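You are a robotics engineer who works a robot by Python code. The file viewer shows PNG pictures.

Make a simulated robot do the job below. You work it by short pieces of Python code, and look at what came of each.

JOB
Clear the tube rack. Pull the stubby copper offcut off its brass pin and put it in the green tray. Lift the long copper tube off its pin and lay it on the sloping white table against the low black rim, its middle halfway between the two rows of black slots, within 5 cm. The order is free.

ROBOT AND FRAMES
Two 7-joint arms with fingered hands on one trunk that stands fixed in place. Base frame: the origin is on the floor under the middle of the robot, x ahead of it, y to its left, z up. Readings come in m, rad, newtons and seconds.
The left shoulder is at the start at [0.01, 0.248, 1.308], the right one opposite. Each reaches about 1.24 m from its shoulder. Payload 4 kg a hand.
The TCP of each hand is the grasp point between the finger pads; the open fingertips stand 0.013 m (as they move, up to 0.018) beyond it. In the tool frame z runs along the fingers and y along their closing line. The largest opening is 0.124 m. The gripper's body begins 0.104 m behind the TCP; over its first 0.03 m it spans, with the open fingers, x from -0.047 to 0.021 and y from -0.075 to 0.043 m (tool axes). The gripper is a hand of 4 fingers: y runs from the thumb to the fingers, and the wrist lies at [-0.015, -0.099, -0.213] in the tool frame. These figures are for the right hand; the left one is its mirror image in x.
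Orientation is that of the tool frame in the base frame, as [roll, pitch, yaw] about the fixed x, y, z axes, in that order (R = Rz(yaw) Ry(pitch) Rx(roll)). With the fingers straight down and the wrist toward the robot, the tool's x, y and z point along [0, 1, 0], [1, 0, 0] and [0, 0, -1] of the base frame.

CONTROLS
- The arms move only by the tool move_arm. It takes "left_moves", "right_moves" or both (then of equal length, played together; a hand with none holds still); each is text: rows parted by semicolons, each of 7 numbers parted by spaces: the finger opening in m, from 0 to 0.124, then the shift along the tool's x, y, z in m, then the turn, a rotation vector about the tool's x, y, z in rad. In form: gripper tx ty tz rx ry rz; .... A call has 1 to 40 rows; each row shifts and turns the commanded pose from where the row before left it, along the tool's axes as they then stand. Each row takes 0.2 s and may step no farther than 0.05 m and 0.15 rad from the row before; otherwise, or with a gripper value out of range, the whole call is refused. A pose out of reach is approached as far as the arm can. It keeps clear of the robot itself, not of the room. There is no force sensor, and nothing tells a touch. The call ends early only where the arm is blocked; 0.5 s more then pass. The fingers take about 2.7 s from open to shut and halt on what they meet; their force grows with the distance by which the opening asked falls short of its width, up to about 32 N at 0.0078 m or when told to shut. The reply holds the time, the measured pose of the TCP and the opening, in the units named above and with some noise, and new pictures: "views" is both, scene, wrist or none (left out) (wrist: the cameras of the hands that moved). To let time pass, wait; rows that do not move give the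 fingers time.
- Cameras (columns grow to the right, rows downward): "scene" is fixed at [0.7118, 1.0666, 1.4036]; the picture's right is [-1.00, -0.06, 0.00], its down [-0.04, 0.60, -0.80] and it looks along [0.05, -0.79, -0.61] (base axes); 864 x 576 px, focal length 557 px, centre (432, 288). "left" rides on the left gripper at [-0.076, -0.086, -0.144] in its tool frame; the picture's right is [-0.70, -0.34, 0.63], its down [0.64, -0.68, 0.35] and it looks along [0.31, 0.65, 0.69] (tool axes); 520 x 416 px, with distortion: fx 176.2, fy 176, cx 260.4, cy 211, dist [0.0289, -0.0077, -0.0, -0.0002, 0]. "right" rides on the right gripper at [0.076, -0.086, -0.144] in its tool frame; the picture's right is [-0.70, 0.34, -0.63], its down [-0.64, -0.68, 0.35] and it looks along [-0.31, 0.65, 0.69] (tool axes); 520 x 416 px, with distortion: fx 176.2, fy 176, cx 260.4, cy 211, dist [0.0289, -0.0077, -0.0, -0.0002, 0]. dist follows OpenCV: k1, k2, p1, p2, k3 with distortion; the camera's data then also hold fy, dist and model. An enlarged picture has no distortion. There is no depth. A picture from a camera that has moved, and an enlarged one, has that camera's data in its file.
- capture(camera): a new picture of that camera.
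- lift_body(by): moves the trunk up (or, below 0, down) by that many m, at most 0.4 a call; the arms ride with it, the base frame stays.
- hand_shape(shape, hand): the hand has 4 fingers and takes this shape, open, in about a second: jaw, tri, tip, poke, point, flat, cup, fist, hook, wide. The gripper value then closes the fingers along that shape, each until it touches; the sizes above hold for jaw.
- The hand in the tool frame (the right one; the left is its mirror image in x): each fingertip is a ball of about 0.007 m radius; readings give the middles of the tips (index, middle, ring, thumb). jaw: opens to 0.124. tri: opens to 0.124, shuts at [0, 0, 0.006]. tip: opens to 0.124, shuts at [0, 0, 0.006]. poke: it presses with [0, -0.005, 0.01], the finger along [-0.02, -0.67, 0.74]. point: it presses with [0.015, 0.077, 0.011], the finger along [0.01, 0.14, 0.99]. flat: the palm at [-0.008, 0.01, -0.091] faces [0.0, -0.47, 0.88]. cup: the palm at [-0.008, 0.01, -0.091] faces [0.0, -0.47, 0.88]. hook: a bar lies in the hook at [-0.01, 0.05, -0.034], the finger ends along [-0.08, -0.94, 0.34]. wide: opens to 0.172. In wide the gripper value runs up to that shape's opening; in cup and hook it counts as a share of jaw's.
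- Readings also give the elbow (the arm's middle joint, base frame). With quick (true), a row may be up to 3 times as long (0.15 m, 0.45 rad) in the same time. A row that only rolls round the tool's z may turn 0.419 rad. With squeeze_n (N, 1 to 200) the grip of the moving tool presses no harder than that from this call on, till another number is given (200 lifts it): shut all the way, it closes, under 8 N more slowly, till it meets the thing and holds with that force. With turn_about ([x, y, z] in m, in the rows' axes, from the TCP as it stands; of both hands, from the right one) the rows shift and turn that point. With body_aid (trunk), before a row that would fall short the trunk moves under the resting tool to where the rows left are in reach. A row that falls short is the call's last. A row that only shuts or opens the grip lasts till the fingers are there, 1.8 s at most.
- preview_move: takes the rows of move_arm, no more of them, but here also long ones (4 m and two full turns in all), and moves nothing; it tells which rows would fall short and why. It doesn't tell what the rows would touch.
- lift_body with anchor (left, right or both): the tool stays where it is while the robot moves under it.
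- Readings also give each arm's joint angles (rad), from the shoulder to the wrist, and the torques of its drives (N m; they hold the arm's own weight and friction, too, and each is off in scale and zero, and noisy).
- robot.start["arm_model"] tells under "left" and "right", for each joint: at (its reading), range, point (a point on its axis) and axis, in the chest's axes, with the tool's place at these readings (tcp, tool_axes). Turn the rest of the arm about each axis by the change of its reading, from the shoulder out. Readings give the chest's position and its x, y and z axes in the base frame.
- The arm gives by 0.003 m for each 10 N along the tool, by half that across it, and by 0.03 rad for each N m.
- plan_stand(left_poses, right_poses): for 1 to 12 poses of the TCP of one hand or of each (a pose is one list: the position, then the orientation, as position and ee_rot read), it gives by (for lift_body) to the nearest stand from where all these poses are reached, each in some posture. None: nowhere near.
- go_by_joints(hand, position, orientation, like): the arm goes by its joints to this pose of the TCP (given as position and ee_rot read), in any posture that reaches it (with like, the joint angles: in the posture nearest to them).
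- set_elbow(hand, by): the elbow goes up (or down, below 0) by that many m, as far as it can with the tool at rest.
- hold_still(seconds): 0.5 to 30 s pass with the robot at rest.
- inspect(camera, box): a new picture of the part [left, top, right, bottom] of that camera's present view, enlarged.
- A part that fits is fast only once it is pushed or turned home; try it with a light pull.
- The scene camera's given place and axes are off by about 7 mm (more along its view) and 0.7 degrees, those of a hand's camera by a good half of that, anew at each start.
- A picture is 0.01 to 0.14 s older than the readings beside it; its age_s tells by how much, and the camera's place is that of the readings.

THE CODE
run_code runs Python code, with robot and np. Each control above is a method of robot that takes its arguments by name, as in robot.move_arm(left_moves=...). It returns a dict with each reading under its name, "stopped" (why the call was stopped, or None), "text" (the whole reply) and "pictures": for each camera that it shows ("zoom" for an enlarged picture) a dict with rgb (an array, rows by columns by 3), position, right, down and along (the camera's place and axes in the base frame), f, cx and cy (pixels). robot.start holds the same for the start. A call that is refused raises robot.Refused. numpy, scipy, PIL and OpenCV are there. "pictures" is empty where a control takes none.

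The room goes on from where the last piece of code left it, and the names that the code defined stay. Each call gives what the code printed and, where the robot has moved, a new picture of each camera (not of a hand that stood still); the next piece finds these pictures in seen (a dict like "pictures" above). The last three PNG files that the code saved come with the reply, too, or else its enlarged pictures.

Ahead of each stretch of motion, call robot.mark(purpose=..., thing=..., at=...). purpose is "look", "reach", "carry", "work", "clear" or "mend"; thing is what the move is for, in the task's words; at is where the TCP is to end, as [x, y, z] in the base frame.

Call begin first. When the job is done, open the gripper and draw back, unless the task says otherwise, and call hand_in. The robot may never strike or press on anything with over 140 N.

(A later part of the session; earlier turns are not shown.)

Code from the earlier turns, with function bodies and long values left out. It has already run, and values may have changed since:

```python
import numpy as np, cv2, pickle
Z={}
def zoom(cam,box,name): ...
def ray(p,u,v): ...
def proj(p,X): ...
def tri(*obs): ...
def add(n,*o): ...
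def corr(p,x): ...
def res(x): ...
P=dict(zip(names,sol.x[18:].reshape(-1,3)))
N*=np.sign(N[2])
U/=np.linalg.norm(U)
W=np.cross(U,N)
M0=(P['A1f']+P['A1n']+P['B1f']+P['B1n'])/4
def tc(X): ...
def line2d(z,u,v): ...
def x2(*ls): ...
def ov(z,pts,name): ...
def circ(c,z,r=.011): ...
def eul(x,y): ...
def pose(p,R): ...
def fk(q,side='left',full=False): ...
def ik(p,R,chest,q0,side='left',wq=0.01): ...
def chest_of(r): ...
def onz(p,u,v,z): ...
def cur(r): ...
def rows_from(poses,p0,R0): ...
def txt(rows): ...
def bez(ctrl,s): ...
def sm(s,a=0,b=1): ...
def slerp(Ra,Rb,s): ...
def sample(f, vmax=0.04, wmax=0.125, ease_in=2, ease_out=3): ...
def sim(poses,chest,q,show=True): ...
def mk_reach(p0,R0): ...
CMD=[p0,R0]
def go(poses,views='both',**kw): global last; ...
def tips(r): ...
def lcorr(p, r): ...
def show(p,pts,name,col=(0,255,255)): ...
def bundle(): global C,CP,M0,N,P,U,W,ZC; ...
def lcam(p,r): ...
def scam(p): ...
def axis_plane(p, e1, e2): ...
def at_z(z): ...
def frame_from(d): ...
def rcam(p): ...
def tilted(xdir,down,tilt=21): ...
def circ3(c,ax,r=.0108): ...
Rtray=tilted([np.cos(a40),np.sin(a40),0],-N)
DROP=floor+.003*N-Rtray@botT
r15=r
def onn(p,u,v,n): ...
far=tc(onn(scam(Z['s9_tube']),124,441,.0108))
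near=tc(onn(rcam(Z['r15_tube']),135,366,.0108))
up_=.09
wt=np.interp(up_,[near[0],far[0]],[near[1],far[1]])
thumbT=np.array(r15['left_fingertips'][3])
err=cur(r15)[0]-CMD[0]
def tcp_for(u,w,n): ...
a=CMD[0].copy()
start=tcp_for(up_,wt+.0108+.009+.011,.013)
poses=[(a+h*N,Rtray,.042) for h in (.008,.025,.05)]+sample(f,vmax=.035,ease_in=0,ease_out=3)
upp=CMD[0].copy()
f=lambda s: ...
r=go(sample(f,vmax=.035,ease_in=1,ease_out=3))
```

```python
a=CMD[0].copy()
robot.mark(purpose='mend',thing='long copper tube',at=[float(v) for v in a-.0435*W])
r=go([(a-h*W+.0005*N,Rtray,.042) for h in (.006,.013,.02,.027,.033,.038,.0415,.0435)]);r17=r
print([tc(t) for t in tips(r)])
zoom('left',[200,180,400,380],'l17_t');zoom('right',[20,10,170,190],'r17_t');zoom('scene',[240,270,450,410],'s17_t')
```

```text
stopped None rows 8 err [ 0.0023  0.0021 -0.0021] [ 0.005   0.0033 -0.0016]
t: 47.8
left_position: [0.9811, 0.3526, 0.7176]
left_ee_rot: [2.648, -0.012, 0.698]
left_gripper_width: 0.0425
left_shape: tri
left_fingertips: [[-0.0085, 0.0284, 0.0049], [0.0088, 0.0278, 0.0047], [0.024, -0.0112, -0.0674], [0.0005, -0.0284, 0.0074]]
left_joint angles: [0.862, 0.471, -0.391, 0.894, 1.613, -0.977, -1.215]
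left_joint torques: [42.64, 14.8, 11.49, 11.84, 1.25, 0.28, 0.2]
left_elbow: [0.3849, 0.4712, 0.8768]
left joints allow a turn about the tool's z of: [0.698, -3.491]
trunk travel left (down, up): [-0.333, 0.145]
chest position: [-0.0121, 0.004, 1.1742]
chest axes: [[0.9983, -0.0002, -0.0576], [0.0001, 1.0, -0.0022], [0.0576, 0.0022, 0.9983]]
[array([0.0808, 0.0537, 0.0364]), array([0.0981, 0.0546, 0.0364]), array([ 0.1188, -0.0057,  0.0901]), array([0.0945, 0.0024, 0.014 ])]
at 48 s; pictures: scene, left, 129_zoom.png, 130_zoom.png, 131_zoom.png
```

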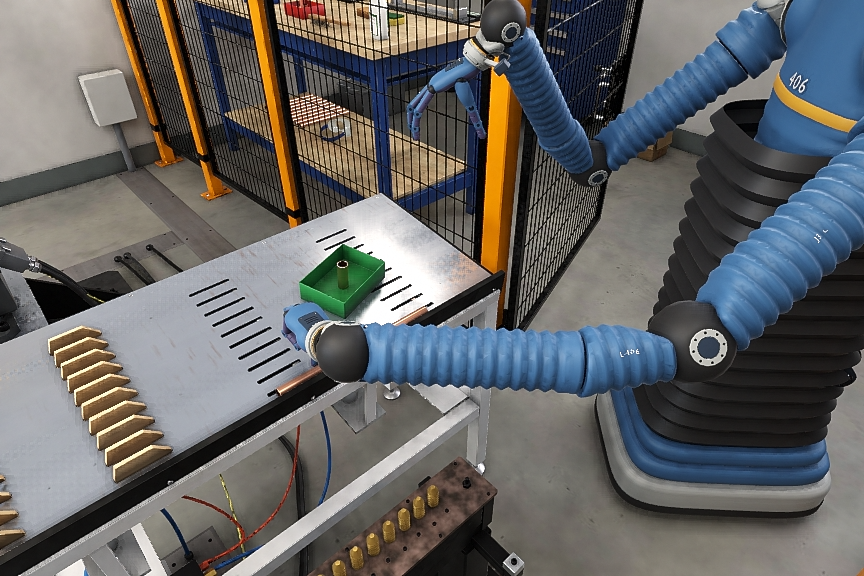

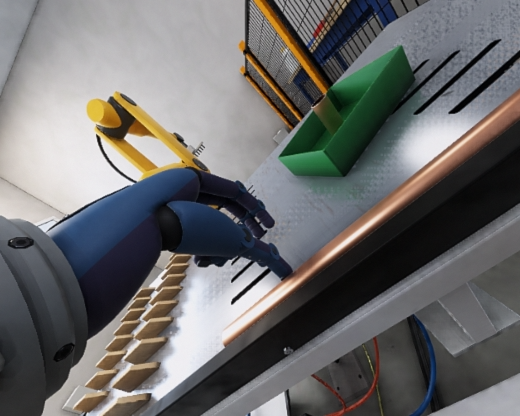

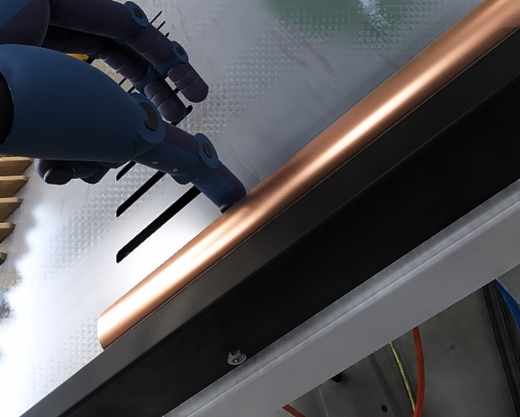

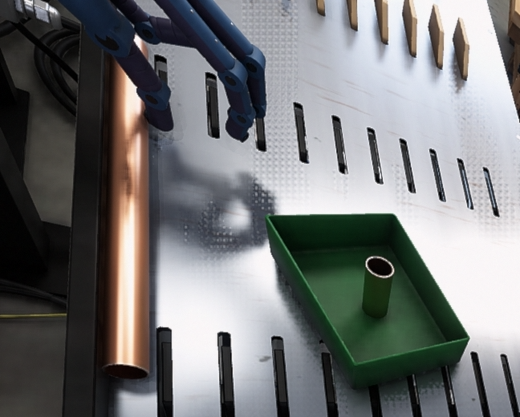

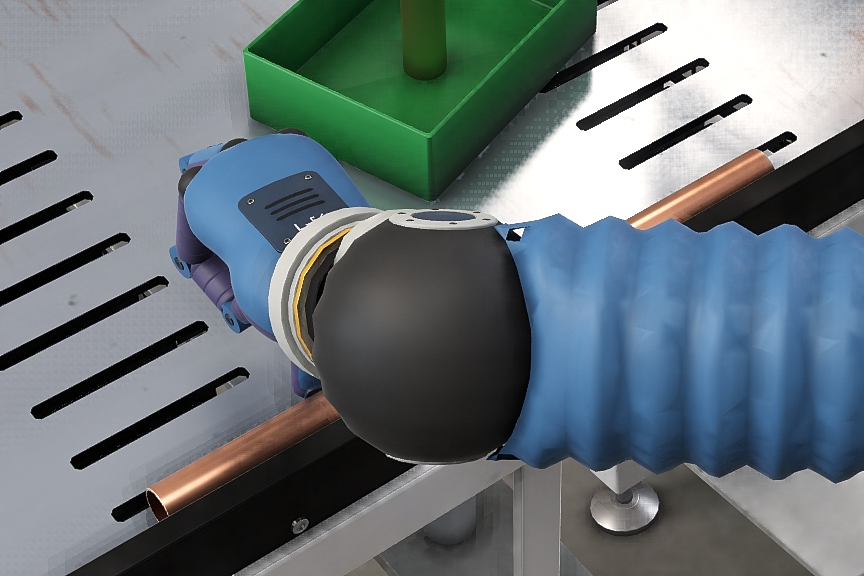

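```python
a=CMD[0].copy()
b=a+.008*W+.035*N
END=np.array([.82,.44,.92])
f=lambda s:(bez([b,b+.09*N,END],s),Rtray,.05+.074*sm(s,0,.9))
poses=[(a+.004*W+.003*N,Rtray,.042),(a+.007*W+.015*N,Rtray,.042),(b,Rtray,.042)]+sample(f,vmax=.035,ease_in=0,ease_out=3)
robot.mark(purpose='clear',thing='long copper tube',at=[float(v) for v in END])
r=go(poses);r18=r
zoom('scene',[250,235,460,405],'s18_t');zoom('right',[20,10,220,200],'r18_t');zoom('scene',[290,430,530,576],'s18_rack')
```

```text
stopped None rows 12 err [ 0.0025  0.0005 -0.0021] [ 0.005   0.0033 -0.0016]
t: 50.7
left_position: [0.8225, 0.4405, 0.9179]
left_ee_rot: [2.648, -0.012, 0.698]
left_gripper_width: 0.123
left_shape: tri
left_fingertips: [[-0.0078, 0.0687, 0.0048], [0.0091, 0.0686, 0.0045], [0.024, -0.0112, -0.0674], [0.0001, -0.0691, 0.002]]
left_joint angles: [0.668, 0.846, -0.269, 1.531, 1.667, -1.061, -0.777]
left_joint torques: [31.78, 25.9, 17.11, 8.01, 1.1, 0.84, 0.22]
left_elbow: [0.2529, 0.6309, 0.9093]
left joints allow a turn about the tool's z of: [2.443, -3.491]
trunk travel left (down, up): [-0.333, 0.145]
chest position: [-0.0127, 0.0048, 1.174]
chest axes: [[0.9984, -0.0001, -0.057], [-0.0001, 1.0, -0.0033], [0.057, 0.0033, 0.9984]]
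at 51 s; pictures: scene, left, 134_zoom.png, 135_zoom.png, 136_zoom.png
```

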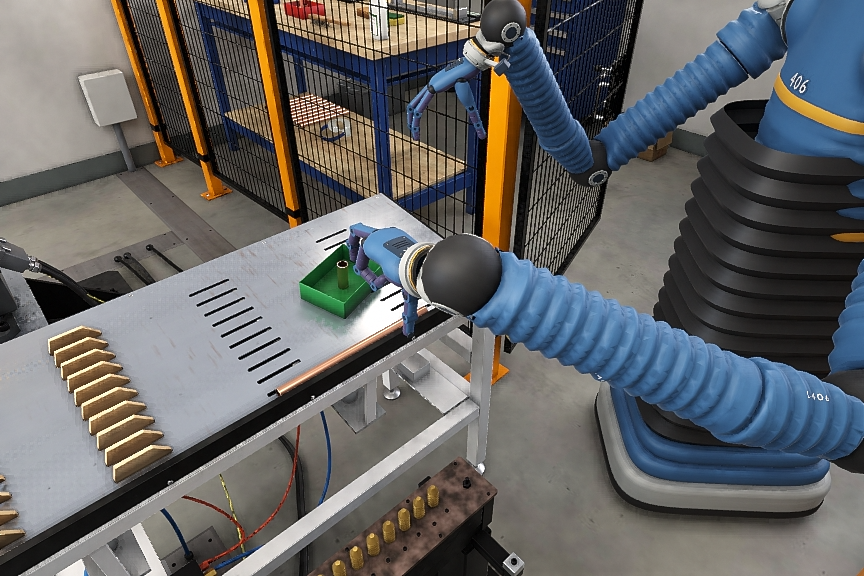

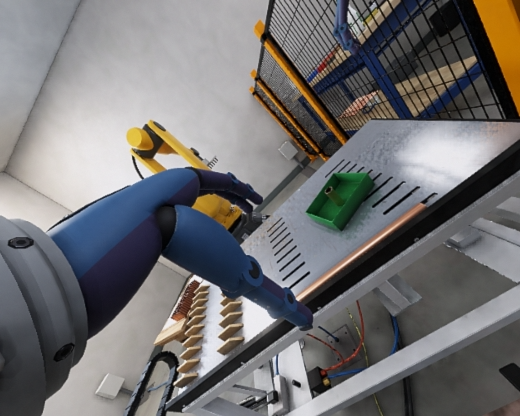

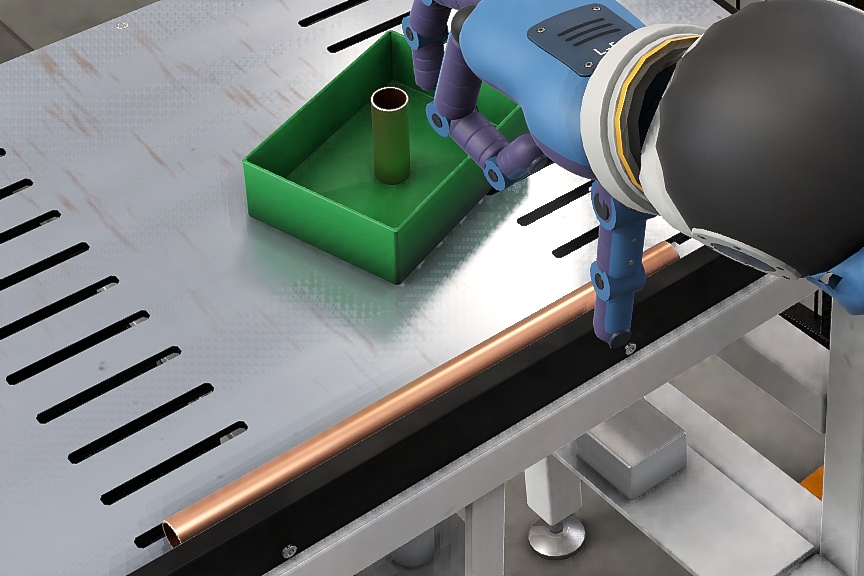

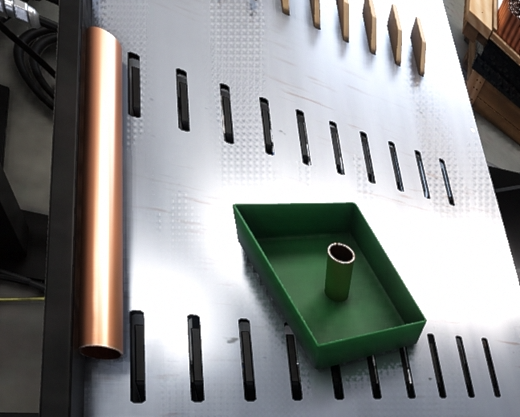

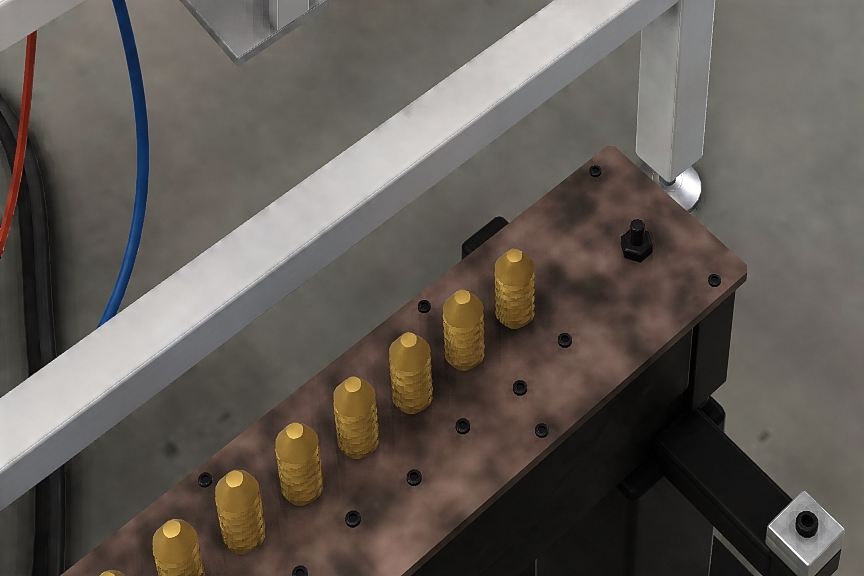

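```python
far=tc(onn(scam(Z['s18_t']),171,536,.0108));near=tc(onn(rcam(Z['r18_t']),101,352,.0108))
print('ends',far,near,'middle',(far+near)/2,'length',np.linalg.norm(far-near))
print('tray corners now',[(397,229),(244,158)],'before',proj(scam(Z['s18_t']),np.array([P['T1'],P['T2']])))
```

```text
ends [ 0.1767 -0.0133  0.0108] [-0.1528 -0.0187  0.0108] middle [ 0.012  -0.016   0.0108] length 0.3295653308719646
tray corners now [(397, 229), (244, 158)] before [[396.5159 230.6786]
 [243.8055 161.2216]]
at 51 s; pictures: none, as the robot has not moved
```

Request:
hand_in()

```text
Handed in.
```

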